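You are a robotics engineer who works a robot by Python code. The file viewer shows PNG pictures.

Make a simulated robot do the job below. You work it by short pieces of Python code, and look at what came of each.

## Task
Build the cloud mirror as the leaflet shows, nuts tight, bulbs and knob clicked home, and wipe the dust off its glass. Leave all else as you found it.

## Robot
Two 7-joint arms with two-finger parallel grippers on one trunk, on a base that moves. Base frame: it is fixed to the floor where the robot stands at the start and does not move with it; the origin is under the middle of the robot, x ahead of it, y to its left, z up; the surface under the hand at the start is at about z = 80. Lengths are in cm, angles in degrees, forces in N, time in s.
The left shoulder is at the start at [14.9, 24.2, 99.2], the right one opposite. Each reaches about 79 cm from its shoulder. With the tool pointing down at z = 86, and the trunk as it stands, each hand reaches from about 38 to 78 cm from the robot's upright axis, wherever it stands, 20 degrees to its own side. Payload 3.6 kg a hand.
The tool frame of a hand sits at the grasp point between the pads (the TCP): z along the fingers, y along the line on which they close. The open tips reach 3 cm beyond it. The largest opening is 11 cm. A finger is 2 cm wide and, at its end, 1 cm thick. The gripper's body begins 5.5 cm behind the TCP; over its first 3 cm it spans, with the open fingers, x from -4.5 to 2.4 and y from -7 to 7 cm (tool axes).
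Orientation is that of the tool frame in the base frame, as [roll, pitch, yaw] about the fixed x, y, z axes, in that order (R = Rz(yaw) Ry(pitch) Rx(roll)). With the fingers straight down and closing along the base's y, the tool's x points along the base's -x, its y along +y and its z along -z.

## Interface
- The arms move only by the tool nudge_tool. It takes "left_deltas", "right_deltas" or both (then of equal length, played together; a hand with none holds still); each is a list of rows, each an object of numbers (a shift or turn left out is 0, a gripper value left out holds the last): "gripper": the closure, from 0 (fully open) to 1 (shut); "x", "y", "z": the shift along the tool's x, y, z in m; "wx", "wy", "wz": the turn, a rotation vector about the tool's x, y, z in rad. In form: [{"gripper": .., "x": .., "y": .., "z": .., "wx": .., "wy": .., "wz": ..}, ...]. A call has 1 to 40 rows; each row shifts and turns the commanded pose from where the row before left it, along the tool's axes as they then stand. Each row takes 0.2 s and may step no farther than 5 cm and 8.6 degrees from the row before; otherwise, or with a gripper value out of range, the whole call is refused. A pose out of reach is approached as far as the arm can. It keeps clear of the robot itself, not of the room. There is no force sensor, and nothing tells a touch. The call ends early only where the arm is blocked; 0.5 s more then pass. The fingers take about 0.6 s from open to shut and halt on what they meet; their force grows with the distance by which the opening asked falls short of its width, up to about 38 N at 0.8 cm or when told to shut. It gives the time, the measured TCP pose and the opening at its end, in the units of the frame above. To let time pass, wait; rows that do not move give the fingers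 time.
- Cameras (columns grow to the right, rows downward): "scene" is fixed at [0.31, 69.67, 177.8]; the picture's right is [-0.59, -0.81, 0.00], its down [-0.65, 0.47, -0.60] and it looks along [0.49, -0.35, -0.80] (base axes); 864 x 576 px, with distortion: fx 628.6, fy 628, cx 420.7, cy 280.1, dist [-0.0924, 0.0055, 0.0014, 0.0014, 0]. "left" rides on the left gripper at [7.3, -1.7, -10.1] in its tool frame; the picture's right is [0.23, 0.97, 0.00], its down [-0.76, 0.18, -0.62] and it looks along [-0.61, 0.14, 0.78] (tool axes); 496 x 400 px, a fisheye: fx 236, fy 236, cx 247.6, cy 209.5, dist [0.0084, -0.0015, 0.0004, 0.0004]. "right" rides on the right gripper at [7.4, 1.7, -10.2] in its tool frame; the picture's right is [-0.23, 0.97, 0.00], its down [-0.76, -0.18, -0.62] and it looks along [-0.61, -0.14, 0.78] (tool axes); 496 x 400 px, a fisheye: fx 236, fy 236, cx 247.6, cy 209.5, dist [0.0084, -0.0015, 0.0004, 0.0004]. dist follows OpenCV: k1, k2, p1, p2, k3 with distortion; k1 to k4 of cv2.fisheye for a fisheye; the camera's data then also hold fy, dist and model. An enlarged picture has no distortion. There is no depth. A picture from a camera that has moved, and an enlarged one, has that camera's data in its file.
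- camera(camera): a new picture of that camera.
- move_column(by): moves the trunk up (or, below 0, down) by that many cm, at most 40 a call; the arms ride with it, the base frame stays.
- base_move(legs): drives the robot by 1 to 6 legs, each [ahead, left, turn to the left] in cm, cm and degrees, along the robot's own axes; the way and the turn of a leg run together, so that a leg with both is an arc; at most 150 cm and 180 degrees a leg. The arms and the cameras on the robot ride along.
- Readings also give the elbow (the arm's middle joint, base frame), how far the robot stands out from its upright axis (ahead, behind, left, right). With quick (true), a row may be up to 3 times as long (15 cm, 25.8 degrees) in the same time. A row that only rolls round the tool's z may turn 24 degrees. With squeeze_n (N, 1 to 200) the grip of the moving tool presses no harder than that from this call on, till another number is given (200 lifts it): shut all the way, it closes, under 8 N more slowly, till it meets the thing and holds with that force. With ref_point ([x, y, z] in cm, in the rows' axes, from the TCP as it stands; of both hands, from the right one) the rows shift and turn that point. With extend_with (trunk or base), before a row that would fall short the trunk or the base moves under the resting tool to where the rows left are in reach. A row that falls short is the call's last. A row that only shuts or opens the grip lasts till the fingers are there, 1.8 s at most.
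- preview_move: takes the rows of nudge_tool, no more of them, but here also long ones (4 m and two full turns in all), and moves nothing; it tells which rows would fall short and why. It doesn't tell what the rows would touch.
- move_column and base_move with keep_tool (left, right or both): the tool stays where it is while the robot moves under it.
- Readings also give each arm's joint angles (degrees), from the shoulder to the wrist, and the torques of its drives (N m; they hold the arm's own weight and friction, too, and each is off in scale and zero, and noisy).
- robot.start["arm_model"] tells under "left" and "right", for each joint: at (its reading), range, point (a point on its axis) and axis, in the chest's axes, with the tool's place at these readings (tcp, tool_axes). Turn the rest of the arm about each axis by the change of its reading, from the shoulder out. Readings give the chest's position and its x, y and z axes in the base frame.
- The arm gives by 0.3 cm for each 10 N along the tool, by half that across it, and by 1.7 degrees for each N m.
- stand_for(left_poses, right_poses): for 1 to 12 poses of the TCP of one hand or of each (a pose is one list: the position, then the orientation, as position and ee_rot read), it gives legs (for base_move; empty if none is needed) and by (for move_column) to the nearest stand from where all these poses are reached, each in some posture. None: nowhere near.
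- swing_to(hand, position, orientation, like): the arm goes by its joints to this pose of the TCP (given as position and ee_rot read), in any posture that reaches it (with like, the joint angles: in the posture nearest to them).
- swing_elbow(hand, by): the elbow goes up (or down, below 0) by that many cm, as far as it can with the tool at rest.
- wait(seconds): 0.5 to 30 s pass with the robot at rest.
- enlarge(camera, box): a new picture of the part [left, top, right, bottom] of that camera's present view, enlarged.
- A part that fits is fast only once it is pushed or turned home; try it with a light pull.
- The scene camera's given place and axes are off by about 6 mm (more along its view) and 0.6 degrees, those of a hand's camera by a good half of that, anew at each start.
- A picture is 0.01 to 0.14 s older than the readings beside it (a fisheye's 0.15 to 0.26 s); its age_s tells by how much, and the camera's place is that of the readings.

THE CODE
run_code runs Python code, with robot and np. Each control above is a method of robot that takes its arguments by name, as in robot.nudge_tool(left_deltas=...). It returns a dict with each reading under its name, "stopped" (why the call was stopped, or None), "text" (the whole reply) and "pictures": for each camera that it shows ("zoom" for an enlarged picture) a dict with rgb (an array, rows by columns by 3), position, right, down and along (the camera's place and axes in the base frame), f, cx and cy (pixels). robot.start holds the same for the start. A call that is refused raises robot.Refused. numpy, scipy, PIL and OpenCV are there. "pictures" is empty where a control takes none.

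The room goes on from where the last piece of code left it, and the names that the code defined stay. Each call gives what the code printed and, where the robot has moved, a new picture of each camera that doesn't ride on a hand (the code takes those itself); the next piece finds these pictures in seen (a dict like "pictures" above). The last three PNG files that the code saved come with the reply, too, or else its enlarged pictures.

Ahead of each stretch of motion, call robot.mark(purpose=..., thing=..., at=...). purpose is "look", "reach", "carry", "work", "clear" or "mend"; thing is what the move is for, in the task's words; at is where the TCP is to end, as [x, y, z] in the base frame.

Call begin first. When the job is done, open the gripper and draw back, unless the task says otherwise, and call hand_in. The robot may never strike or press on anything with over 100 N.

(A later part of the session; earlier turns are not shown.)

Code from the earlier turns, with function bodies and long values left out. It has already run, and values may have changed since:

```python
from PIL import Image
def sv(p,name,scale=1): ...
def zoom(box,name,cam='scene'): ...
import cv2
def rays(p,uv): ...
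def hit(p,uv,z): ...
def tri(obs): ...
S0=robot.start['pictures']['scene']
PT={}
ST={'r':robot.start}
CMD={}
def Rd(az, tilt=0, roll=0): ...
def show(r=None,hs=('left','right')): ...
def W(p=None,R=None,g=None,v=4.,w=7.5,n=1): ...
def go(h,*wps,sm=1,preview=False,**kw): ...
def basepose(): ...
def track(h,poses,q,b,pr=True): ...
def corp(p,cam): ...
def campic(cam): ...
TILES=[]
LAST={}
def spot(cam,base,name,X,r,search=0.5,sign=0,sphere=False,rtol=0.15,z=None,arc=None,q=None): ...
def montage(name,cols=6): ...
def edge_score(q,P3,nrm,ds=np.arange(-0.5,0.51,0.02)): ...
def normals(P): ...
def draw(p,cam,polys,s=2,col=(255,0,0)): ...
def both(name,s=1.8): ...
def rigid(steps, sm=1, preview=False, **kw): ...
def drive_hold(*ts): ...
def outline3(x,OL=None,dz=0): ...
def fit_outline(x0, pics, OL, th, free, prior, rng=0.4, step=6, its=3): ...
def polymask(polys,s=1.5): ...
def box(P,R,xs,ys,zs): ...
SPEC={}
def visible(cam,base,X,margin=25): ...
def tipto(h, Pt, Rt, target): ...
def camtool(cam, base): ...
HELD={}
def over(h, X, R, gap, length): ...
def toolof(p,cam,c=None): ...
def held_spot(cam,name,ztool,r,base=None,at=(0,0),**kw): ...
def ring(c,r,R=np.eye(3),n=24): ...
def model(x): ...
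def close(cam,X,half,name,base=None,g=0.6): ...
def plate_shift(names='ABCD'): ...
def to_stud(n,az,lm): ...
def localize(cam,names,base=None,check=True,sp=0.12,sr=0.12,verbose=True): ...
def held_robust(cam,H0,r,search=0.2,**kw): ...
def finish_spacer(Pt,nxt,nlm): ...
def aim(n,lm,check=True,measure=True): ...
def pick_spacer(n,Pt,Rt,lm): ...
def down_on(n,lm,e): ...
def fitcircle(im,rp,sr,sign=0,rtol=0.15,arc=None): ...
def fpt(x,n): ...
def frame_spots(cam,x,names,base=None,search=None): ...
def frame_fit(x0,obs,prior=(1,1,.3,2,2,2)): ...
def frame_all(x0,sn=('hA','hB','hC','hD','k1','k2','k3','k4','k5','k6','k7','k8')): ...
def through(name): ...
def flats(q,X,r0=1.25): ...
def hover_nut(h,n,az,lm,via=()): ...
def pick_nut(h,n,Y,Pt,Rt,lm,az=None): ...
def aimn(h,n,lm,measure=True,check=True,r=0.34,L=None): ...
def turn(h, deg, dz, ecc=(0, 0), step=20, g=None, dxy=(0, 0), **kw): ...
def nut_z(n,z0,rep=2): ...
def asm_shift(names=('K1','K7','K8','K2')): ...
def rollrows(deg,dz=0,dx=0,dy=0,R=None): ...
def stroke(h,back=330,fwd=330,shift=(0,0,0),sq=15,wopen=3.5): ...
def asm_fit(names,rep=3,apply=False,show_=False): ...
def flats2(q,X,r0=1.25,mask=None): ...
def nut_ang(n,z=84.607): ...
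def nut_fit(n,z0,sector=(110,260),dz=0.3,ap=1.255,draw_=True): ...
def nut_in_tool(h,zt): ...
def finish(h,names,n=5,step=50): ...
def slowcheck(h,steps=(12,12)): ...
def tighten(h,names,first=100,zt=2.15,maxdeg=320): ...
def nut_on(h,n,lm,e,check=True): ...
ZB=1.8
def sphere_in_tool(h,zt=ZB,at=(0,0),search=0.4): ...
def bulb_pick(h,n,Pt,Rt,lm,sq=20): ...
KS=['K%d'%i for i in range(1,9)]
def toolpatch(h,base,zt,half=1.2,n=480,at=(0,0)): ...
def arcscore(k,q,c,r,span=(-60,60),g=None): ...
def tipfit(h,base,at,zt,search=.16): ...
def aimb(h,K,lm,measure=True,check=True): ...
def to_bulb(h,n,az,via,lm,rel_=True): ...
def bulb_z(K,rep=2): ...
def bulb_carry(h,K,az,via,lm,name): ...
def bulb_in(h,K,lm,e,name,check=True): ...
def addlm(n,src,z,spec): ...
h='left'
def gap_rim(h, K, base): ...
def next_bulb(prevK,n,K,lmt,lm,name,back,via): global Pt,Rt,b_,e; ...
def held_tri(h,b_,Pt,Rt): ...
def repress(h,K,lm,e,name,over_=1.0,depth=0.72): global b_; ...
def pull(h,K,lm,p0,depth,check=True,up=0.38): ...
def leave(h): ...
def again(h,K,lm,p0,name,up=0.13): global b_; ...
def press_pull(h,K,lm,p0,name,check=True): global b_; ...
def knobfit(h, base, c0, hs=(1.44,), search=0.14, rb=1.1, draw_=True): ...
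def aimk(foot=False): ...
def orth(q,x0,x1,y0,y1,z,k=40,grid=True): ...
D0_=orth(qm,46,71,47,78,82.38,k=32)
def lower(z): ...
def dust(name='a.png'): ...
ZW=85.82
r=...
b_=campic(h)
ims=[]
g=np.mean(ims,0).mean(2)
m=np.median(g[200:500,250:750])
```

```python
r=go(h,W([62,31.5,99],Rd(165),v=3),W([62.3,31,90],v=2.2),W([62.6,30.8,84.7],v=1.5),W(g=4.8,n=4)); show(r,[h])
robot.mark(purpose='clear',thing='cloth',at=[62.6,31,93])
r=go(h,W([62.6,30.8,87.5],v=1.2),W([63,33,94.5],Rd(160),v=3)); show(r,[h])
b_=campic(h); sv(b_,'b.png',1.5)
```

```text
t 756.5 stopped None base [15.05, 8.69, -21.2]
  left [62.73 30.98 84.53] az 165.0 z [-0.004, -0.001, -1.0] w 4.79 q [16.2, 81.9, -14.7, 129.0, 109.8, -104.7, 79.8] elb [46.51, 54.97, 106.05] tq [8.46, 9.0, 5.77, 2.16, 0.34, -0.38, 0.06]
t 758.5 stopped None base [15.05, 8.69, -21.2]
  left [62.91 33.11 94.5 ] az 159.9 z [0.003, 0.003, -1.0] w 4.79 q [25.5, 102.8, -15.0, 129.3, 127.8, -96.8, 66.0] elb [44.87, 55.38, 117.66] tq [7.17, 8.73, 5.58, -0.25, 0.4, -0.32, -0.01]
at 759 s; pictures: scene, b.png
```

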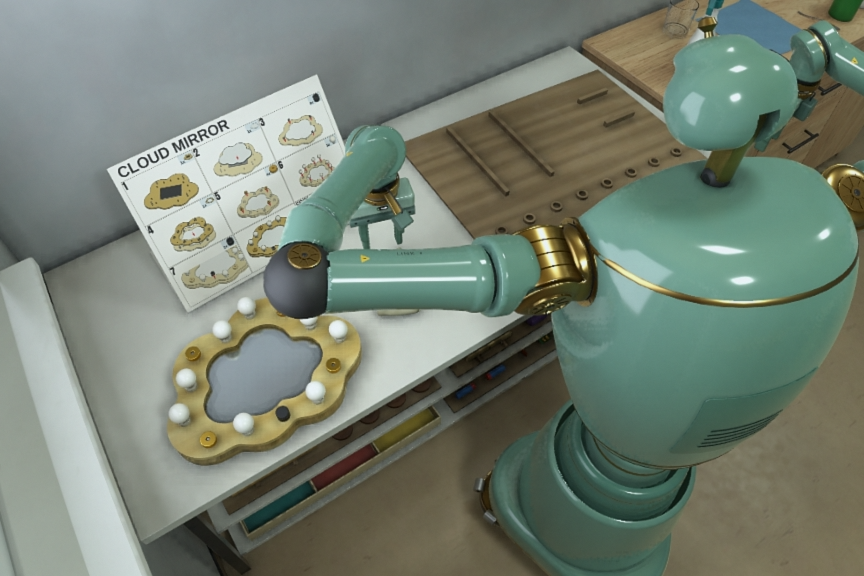

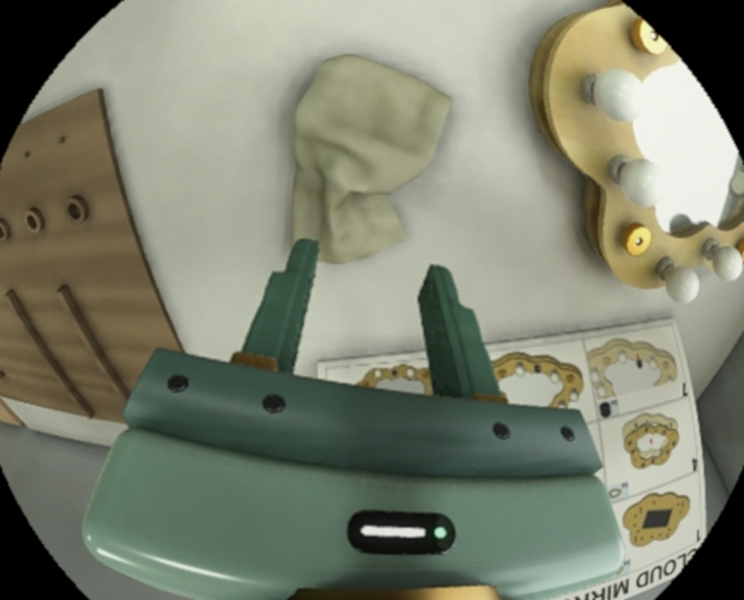

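```python
TILES.clear(); s=asm_fit(['NA','ND','NC','L7','L1','L8'],apply=True,rep=2); print({k:bulb_z(k,2) for k in KS if k!='K3'}); TILES.clear()
Xs=[]
spot('scene',S0,'x',PT['L6'],**SPEC['L6']); o=LAST.pop(('scene','x')); obs6=[(corp(o[0],'scene'),o[3])]
X=PT['L6']; robot.mark(purpose='mend',thing='bulb that the cloth pushed',at=[float(v) for v in (X+[0,0,1.8]).round(1)])
r=go(h,W([63,50,95],Rd(153)),W(X+[0.2,-2,8.5],Rd(150)),W(X+[0,0,7.3],v=2),W(X+[0,0,5.6],v=1.3)); show(r,[h])
lm=['L7','L8','L3','L5','NC','ND']
b_,Pt,Rt=localize(h,lm,check=False); LAST.clear()
spot(h,b_,'x',PT['L6'],**SPEC['L6']); o=LAST.pop((h,'x')); obs6.append((corp(o[0],h),o[3]))
print(tri(obs6),PT['L6'], 'hand only',hit(obs6[1][0],obs6[1][1],86.25))
montage('a.png',8); close(h,PT['K6']+[0,0,1],2.4,'b.png',b_)
```

```text
mirror dx,dy,deg [-0.24  0.14 -1.75] {'NA': [-0.0, -0.0], 'ND': [-0.0, -0.02], 'NC': [0.02, 0.01], 'L7': [0.01, 0.01], 'L1': [-0.0, 0.0], 'L8': [-0.02, -0.0]}
{'K1': [86.245, 0.003], 'K2': [86.26, 0.002], 'K4': [86.241, 0.007], 'K5': [86.259, 0.001], 'K6': [86.427, 0.015], 'K7': [86.271, 0.006], 'K8': [86.207, 0.002]}
t 762.4 stopped None base [15.05, 8.69, -21.2]
  left [62.07 73.57 91.79] az 150.2 z [-0.004, 0.0, -1.0] w 4.79 q [62.1, 108.7, -75.5, 60.0, 139.8, -90.4, -31.8] elb [38.51, 57.59, 116.64] tq [2.87, 10.33, 4.58, -1.9, 0.23, -0.25, 0.03]
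left true TCP [62.11 73.61 91.65] reading-true [-0.04 -0.04  0.14] cmd-true [-0.02 -0.16  0.2 ] z [-0.001, 0.001, -1.0] {'L7': 0.03, 'L8': 0.01, 'L3': 0.01, 'L5': 0.05, 'NC': 0.02, 'ND': 0.02}
(array([62.15, 73.47, 86.34]), [0.0, 0.0]) [62.09 73.45 86.25] hand only [62.2  73.45 86.25]
at 762 s; pictures: scene, a.png, b.png
```

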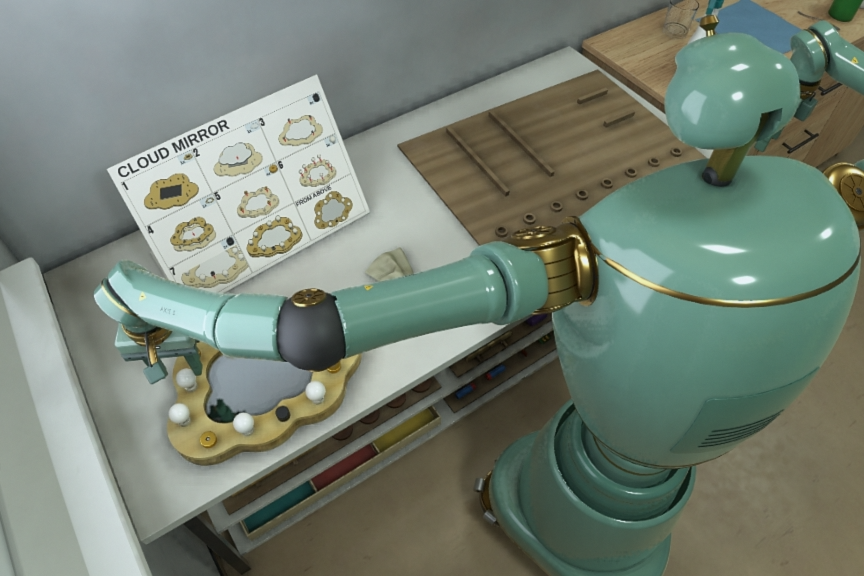

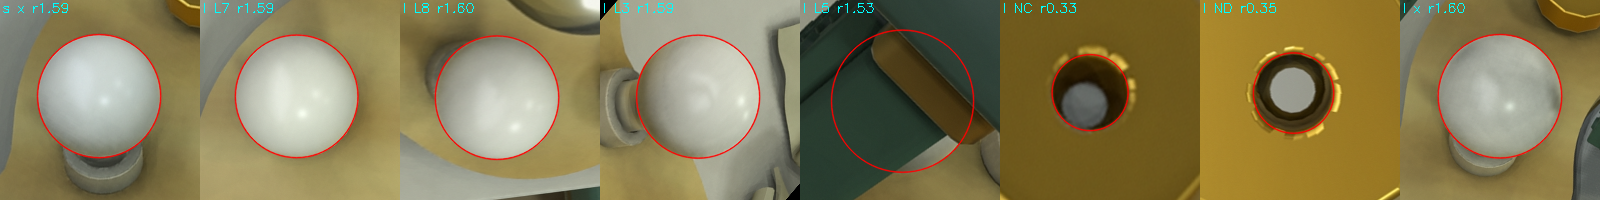

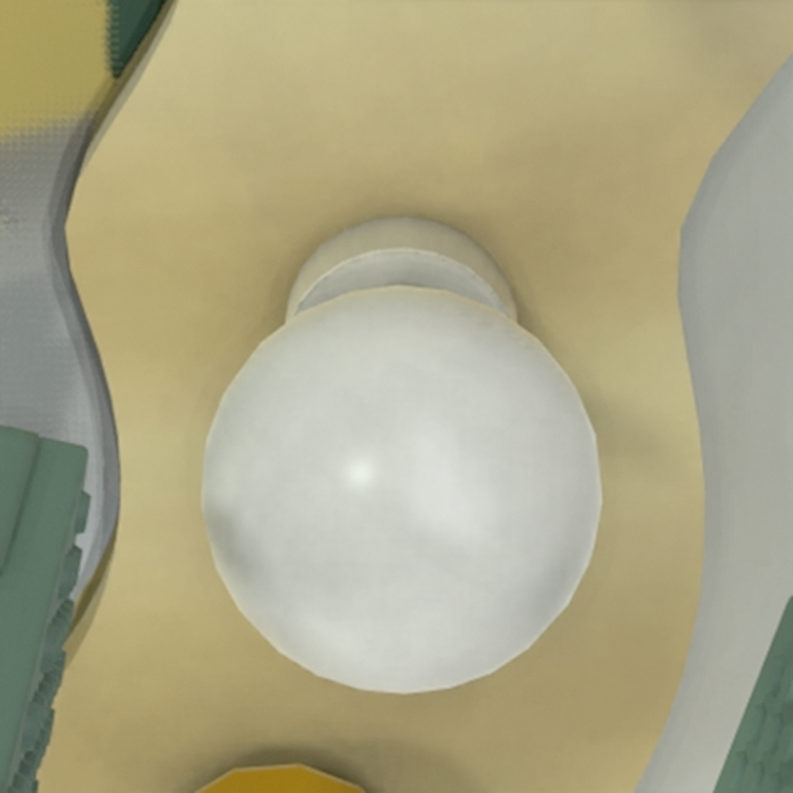

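```python
lm=['L7','L8','L3','NC']; PT['bx']=np.array([62.18,73.46,86.29]); TILES.clear()
b_,Pt,Rt=localize(h,lm+['ND'],check=False); LAST.clear()
p=CMD[h][0]+PT['bx']-(Pt+ZB*Rt[:,2])
r=go(h,W(p+[0,0,1],v=1.2),W(p,v=0.6)); print('free',r[h+'_joint torques'])
b_,Pt,Rt=localize(h,lm,check=False); LAST.clear(); H0=Rt.T@(PT['bx']-Pt); print('by place',H0,'seen',sphere_in_tool(h,H0[2],H0[:2]))
wp=[W(g=0,n=4)]
if abs(H0[1])>0.06: wp=[W(CMD[h][0]+Rt@[H0[0]*.8,H0[1]*.9,0],v=.1,n=2)]+wp
r=go(h,*wp,squeeze_n=25); print('gripped',r[h+'_joint torques'],r[h+'_grip_width'])
b_,Pt,Rt=localize(h,lm,check=False); LAST.clear(); H0=Rt.T@(PT['bx']-Pt); HELD[h]=sphere_in_tool(h,H0[2],H0[:2]); print(HELD[h]); a=gap_rim(h,'K6',b_)
r=go(h,W(CMD[h][0]+[0,0,0.2],v=0.1),W(n=2)); print('pull',r[h+'_joint torques'])
b_,Pt,Rt=localize(h,lm,check=False); LAST.clear(); TILES.clear()
Image.fromarray(np.hstack([a,gap_rim(h,'K6',b_)])).resize((1280,640)).save('b.png')
```

```text
left true TCP [62.11 73.6  91.65] reading-true [-0.04 -0.03  0.14] cmd-true [-0.02 -0.15  0.2 ] z [-0.0, 0.001, -1.0] {'L7': 0.03, 'L8': 0.01, 'L3': 0.0, 'NC': 0.01, 'ND': 0.02}
free [3.74, 11.06, 4.44, -1.51, 0.35, -0.26, -0.04]
left true TCP [62.17 73.47 88.05] reading-true [-0.16 -0.03 -0.02] cmd-true [-0.01 -0.16  0.24] z [0.0, 0.001, -1.0] {'L7': 0.01, 'L8': 0.01, 'L3': 0.01, 'NC': 0.02}
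by place [-0.01 -0.01  1.76] seen [-0.   -0.02  1.76]
gripped [3.54, 10.54, 4.69, -1.51, 0.44, -0.14, -0.01] 2.95
left true TCP [62.14 73.45 88.  ] reading-true [-0.09 -0.05  0.04] cmd-true [ 0.02 -0.14  0.29] z [-0.001, 0.002, -1.0] {'L7': 0.0, 'L8': 0.01, 'L3': 0.01, 'NC': 0.0}
[-0.04  0.01  1.71]
pull [3.55, 10.73, 5.05, -1.68, 0.53, -0.08, 0.01]
left true TCP [62.16 73.45 88.23] reading-true [ 0.04 -0.02  0.09] cmd-true [ 0.   -0.14  0.26] z [-0.004, 0.002, -1.0] {'L7': 0.02, 'L8': 0.01, 'L3': 0.01, 'NC': 0.01}
at 767 s; pictures: scene, b.png
```

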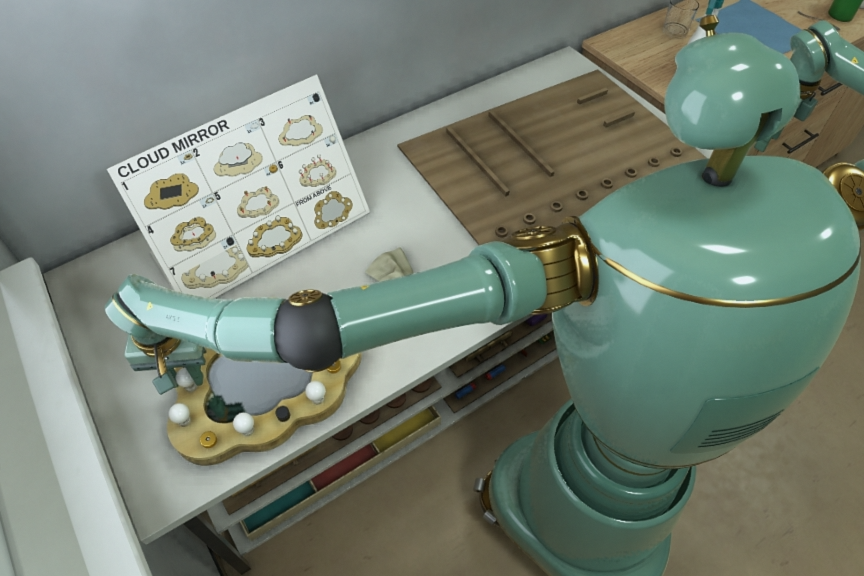

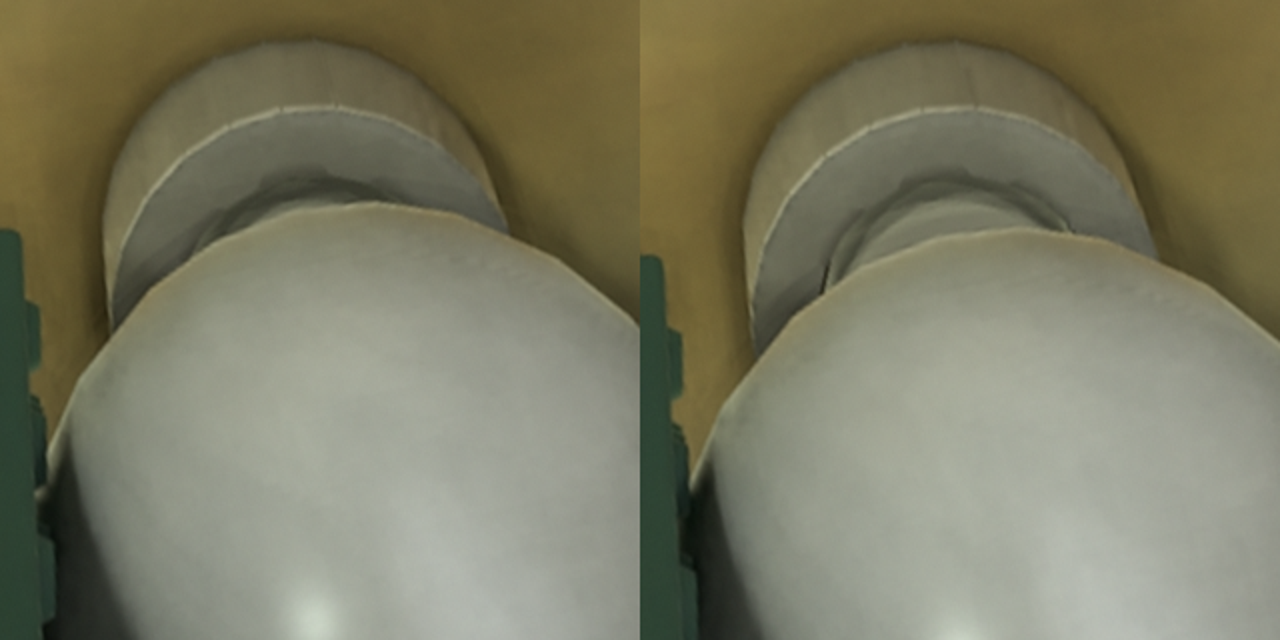

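```python
HELD[h]=np.array([0.01,0,1.64])
r=go(h,W(CMD[h][0]+[0,0,1.6],v=0.6),W(n=1)); TILES.clear()
b_,e,Pt,Rt=aimb(h,'K6',lm+['K6'],measure=True,check=False); montage('a.png',7)
r=go(h,W(CMD[h][0]+e*[.9,.9,1]+[0,0,0.33],v=0.5))
b_,e,Pt,Rt=aimb(h,'K6',lm,measure=False,check=False); TILES.clear(); close(h,PT['K6'],1.5,'b.png',b_)
```

```text
left true TCP [62.11 73.42 89.8 ] reading-true [-0.08  0.    0.13] cmd-true [ 0.05 -0.11  0.29] z [-0.001, 0.003, -1.0] {'L7': 0.01, 'L8': 0.01, 'L3': 0.02, 'NC': 0.01, 'K6': 0.03}
globe [ 0.   -0.01  1.64] tip [ 0.03 -0.01  4.44] to go [ 0.01  0.02 -1.25]
left true TCP [62.2  73.48 89.02] reading-true [-0.12 -0.1   0.  ] cmd-true [-0.03 -0.15  0.15] z [-0.002, 0.002, -1.0] {'L7': 0.01, 'L8': 0.0, 'L3': 0.0, 'NC': 0.01}
globe [ 0.   -0.01  1.64] tip [ 0.03 -0.01  4.44] to go [-0.07 -0.04 -0.47]
at 770 s; pictures: scene, a.png, b.png
```

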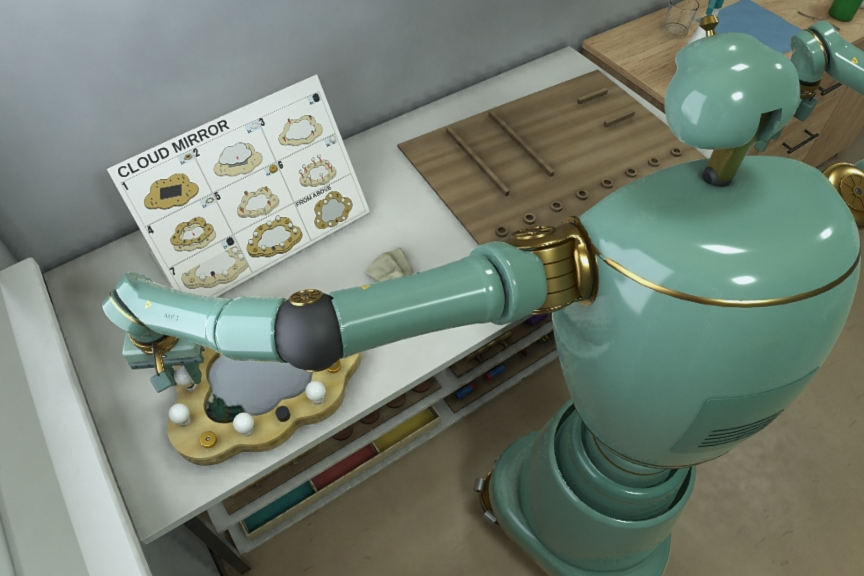

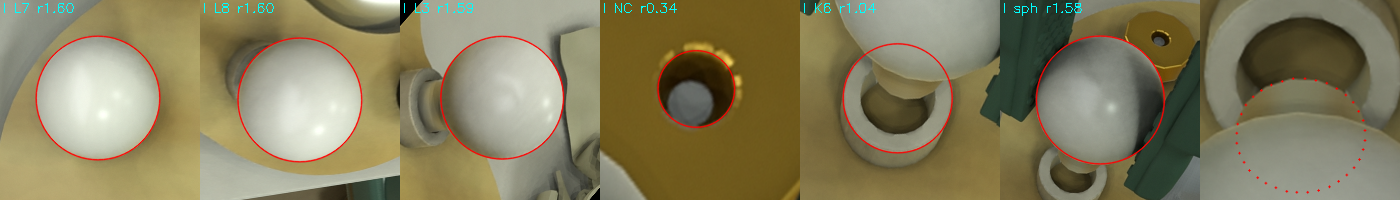

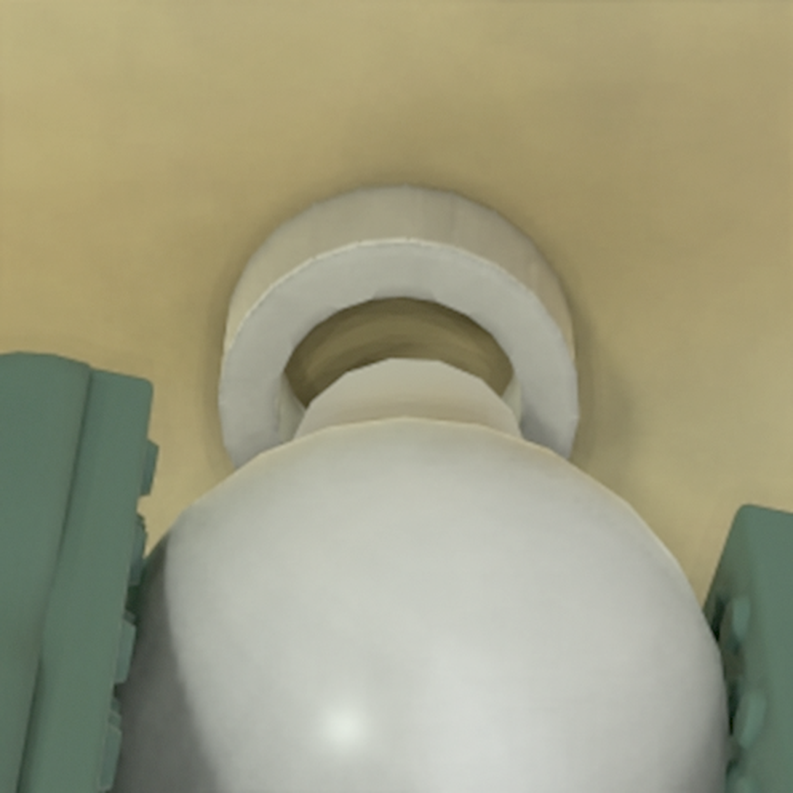

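```python
h='left'; lm=['L7','L8','L3','NC']; print(ST['r']['clock'], CMD[h][0], ST['r'][h+'_grip_width'])
b_,e,Pt,Rt=aimb(h,'K6',lm,measure=False,check=False); TILES.clear()
if np.hypot(*e[:2])<0.13 and -0.7<e[2]<-0.2:
    p0=CMD[h][0]+e*[.8,.8,1]
    robot.mark(purpose='mend',thing='bulb that the cloth pushed, press home and pull lightly',at=[float(v) for v in (p0-[0,0,0.7]).round(1)])
    r=go(h,W(p0-[0,0,0.35],v=0.25)); b_,e,Pt,Rt=aimb(h,'K6',lm,measure=False,check=False); print('free',r[h+'_joint torques'])
    if e[2]>0.2:
        p0=CMD[h][0]+[0,0,e[2]]
        r=go(h,W(p0-[0,0,1.7],v=0.3),W(n=2))
        b_,e,Pt,Rt=aimb(h,'K6',lm,measure=False,check=False)
        if e[2]>0.55: b2,e=pull(h,'K6',lm,p0,e[2],False,up=0.16)
TILES.clear()
```

```text
769.8 [62.17 73.33 89.17] 2.95
left true TCP [62.2  73.48 89.02] reading-true [-0.12 -0.1  -0.  ] cmd-true [-0.03 -0.15  0.15] z [-0.002, 0.002, -1.0] {'L7': 0.01, 'L8': 0.0, 'L3': 0.0, 'NC': 0.01}
globe [ 0.   -0.01  1.64] tip [ 0.03 -0.01  4.44] to go [-0.07 -0.04 -0.47]
left true TCP [62.12 73.49 88.19] reading-true [-0.06 -0.13 -0.01] cmd-true [-0.   -0.2   0.16] z [-0.001, 0.001, -1.0] {'L7': 0.0, 'L8': 0.0, 'L3': 0.01, 'NC': 0.01}
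globe [ 0.01 -0.01  1.64] tip [ 0.03 -0.01  4.44] to go [ 0.   -0.05  0.36]
free [2.87, 10.15, 4.68, -2.04, 0.31, -0.25, 0.08]
left true TCP [62.06 73.44 87.88] reading-true [0.05 0.05 0.06] cmd-true [ 0.05 -0.15 -0.87] z [0.009, 0.006, -1.0] {'L7': 0.01, 'L8': 0.01, 'L3': 0.03, 'NC': 0.01}
globe [-0.   -0.    1.64] tip [ 0.03 -0.01  4.44] to go [ 0.02 -0.02  0.67]
left true TCP [62.08 73.45 87.89] reading-true [0.05 0.05 0.05] cmd-true [ 0.04 -0.16  0.31] z [0.005, 0.005, -1.0] {'L7': 0.01, 'L8': 0.0, 'L3': 0.01, 'NC': 0.01}
globe [-0.01 -0.    1.64] tip [ 0.03 -0.01  4.44] to go [ 0.02 -0.03  0.66]
PULL: depth 0.66 was 0.67 reading rose 0.0 tq [3.57, 10.76, 5.55, -2.28, 0.35, -0.09, -0.01] pressing [0.47, 3.14, -1.22, 1.67, 0.05, -0.53, -0.07]
at 775 s; pictures: scene, b.png
```

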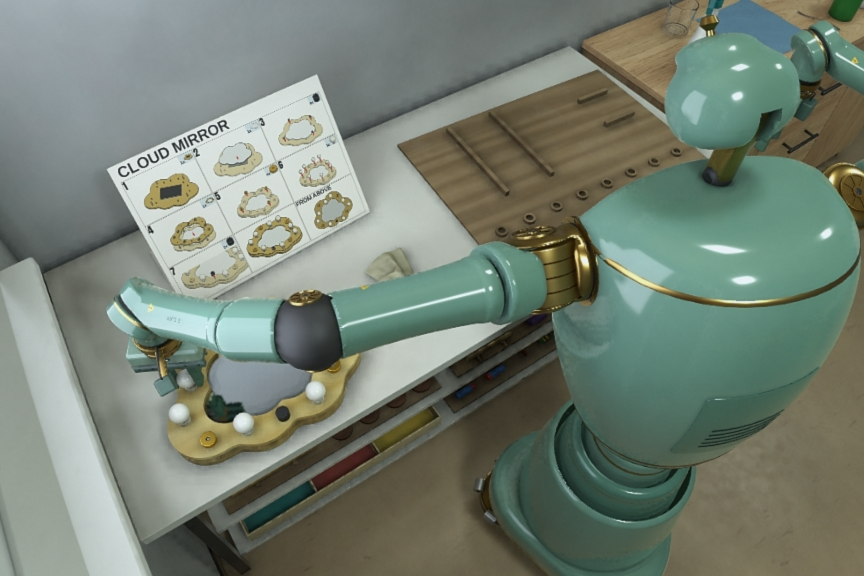

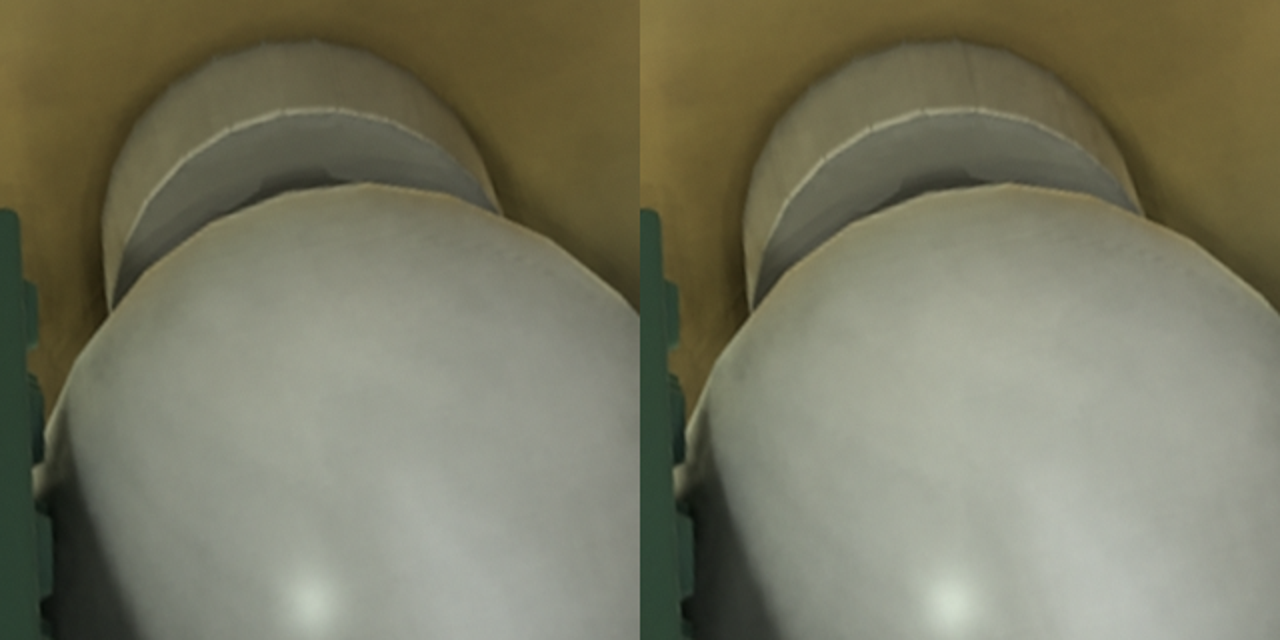

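```python
a=gap_rim(h,'K6',b2)
r=go(h,W(CMD[h][0]+[0,0,0.09],v=0.045),W(n=2))
b3,e,Pt,Rt=aimb(h,'K6',lm,measure=False,check=False); print(r[h+'_position'],r[h+'_joint torques']); TILES.clear()
Image.fromarray(np.hstack([a,gap_rim(h,'K6',b3)])).resize((1280,640)).save('b.png')
```

```text
left true TCP [62.08 73.45 87.89] reading-true [0.05 0.05 0.05] cmd-true [ 0.04 -0.16  0.4 ] z [0.004, 0.005, -1.0] {'L7': 0.01, 'L8': 0.0, 'L3': 0.01, 'NC': 0.01}
globe [-0.01 -0.    1.64] tip [ 0.03 -0.01  4.44] to go [ 0.02 -0.03  0.66]
[62.13, 73.5, 87.94] [3.8, 11.56, 5.76, -2.4, 0.33, -0.08, -0.02]
at 777 s; pictures: scene, b.png
```

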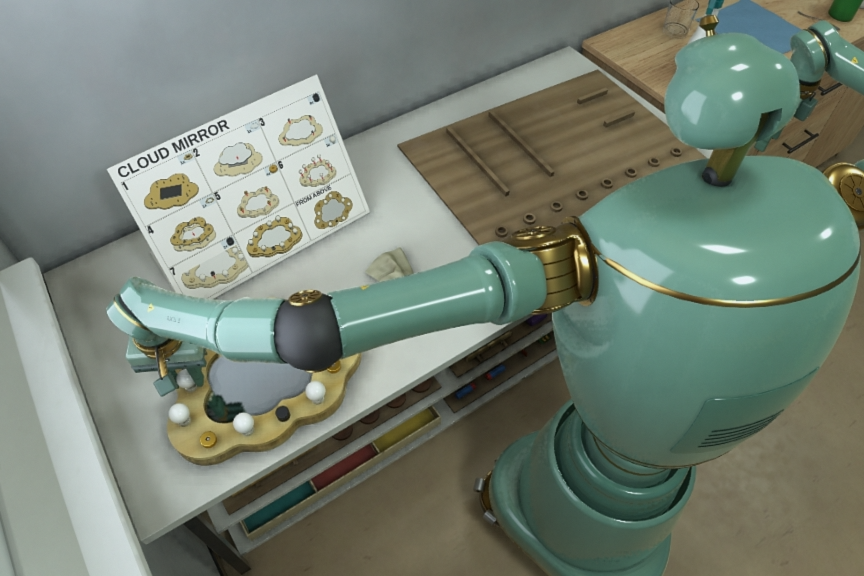

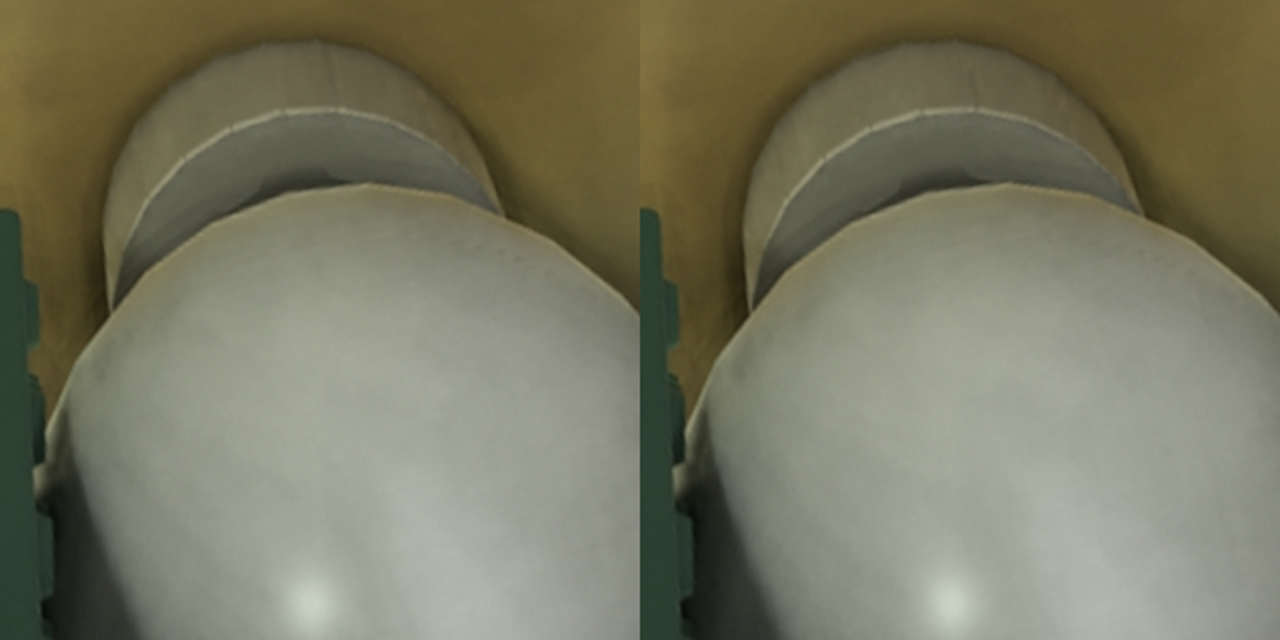

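```python
P=CMD[h][0]; robot.mark(purpose='clear',thing='bulb',at=[62,13,101])
r=go(h,W(P-[0,0,0.24],v=0.24),W(g=5.0,n=3),W(P+[0,0,4.2],v=2),W([62.5,66,97]),W([63.5,45,99]),W([64,27,100]),W([62,13,101],Rd(150),g=7)); show(r)
TILES.clear(); s=asm_fit(['NA','NB','ND','NC','L7','L1','L2','L3'],apply=True,rep=2)
print('bulbs',{k:bulb_z(k,3) for k in KS}); TILES.clear()
print('nuts',{n:nut_fit(n,84.6,draw_=False)[:2] for n in ('A2','B2','C2','D2')})
spot('scene',S0,'kn',np.r_[PT['PIN'][:2],84.91],0.97,rtol=.05,search=.3); o=LAST.pop(('scene','kn')); q=corp(o[0],'scene'); d=rays(q,o[3])[0]
t=((PT['PIN'][:2]-q['position'][:2])@d[:2])/(d[:2]@d[:2]); print('knob top',q['position']+t*d,PT['PIN']); TILES.clear()
zoom([150,280,380,475],'a.png'); zoom([230,165,375,275],'b.png'); dust('c.png');
```

```text
t 782.7 stopped None base [15.05, 8.69, -21.2]
  left [ 62.02  13.08 100.85] az 150.0 z [-0.001, -0.002, -1.0] w 7.04 q [-23.6, 138.3, 42.7, 122.9, 142.9, -79.4, 72.3] elb [54.38, 39.85, 129.36] tq [12.05, 2.66, 4.65, -2.35, 0.47, -0.22, -0.03]
  right [ 36.12 -41.26  99.47] az 6.3 z [0.003, 0.006, -1.0] w 4.76 q [126.0, 85.6, -99.1, 125.9, -123.4, 124.6, -30.1] elb [8.57, -48.08, 112.71] tq [6.11, -5.1, 6.03, -1.25, -0.05, -0.06, 0.03]
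mirror dx,dy,deg [-0.23  0.14 -1.75] {'NA': [-0.01, -0.0], 'NB': [-0.01, 0.01], 'ND': [-0.0, -0.02], 'NC': [0.02, 0.01], 'L7': [0.01, 0.01], 'L1': [-0.0, -0.0], 'L2': [0.0, -0.0], 'L3': [-0.0, -0.0]}
bulbs {'K1': [86.246, 0.002], 'K2': [86.256, 0.001], 'K3': [86.241, 0.003], 'K4': [86.234, 0.004], 'K5': [86.259, 0.003], 'K6': [86.251, 0.012], 'K7': [86.269, 0.004], 'K8': [86.206, 0.003]}
nuts {'A2': (84.56, 0.0), 'B2': (84.55, 26.0), 'C2': (84.59, 18.0), 'D2': (84.57, 2.0)}
knob top [48.22 63.2  84.88] [48.22 63.21 84.19]
at 783 s; pictures: scene, a.png, b.png, c.png
```

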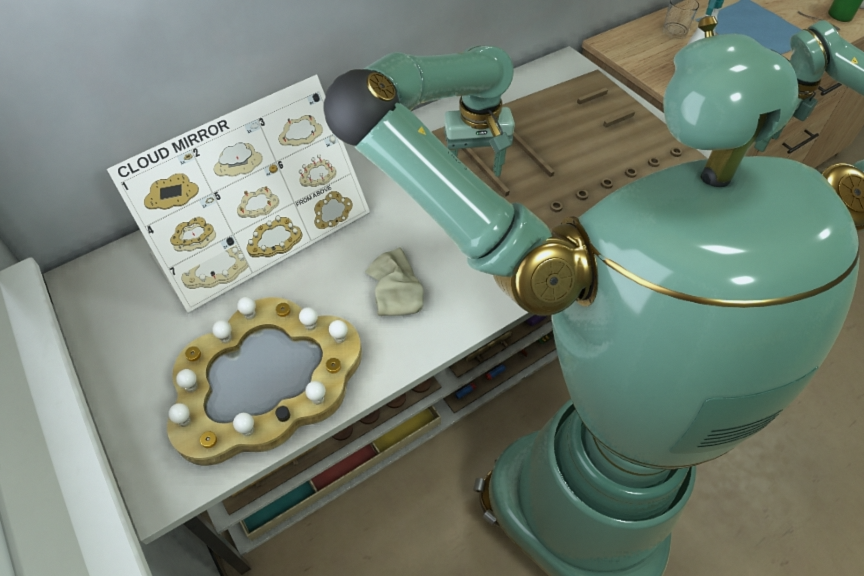

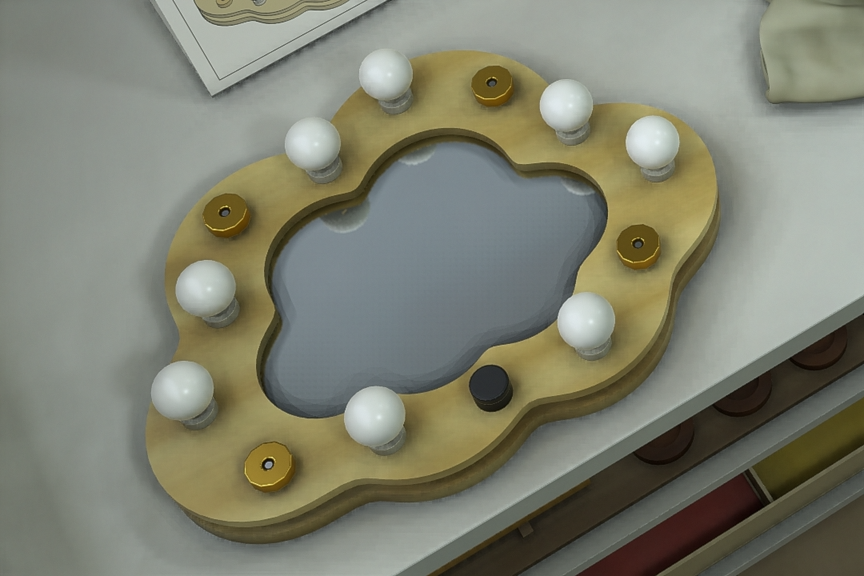

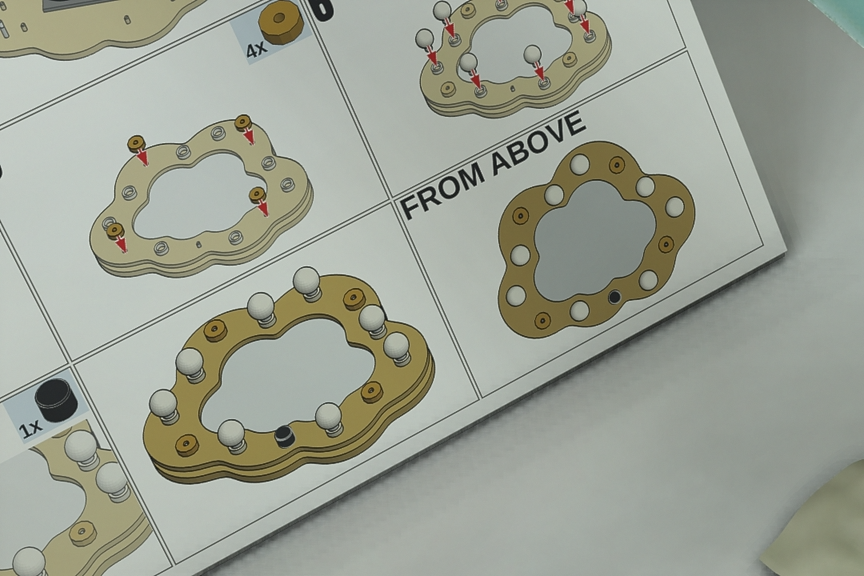

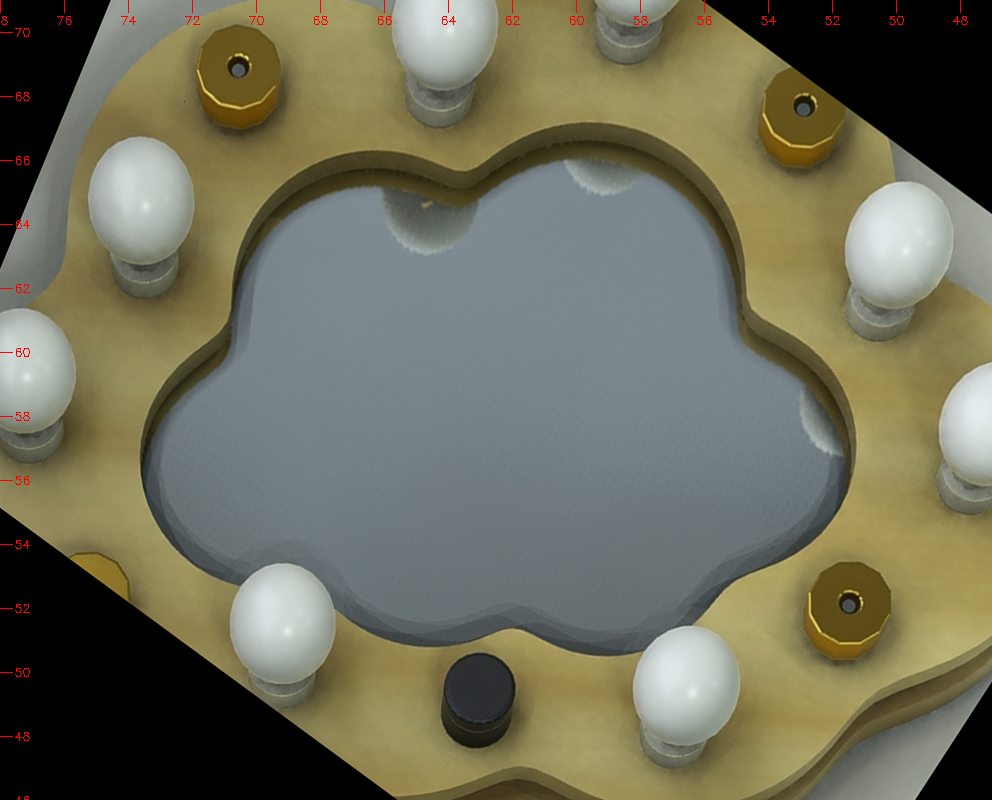

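Request:
hand_in()

```text
Handed in.
```

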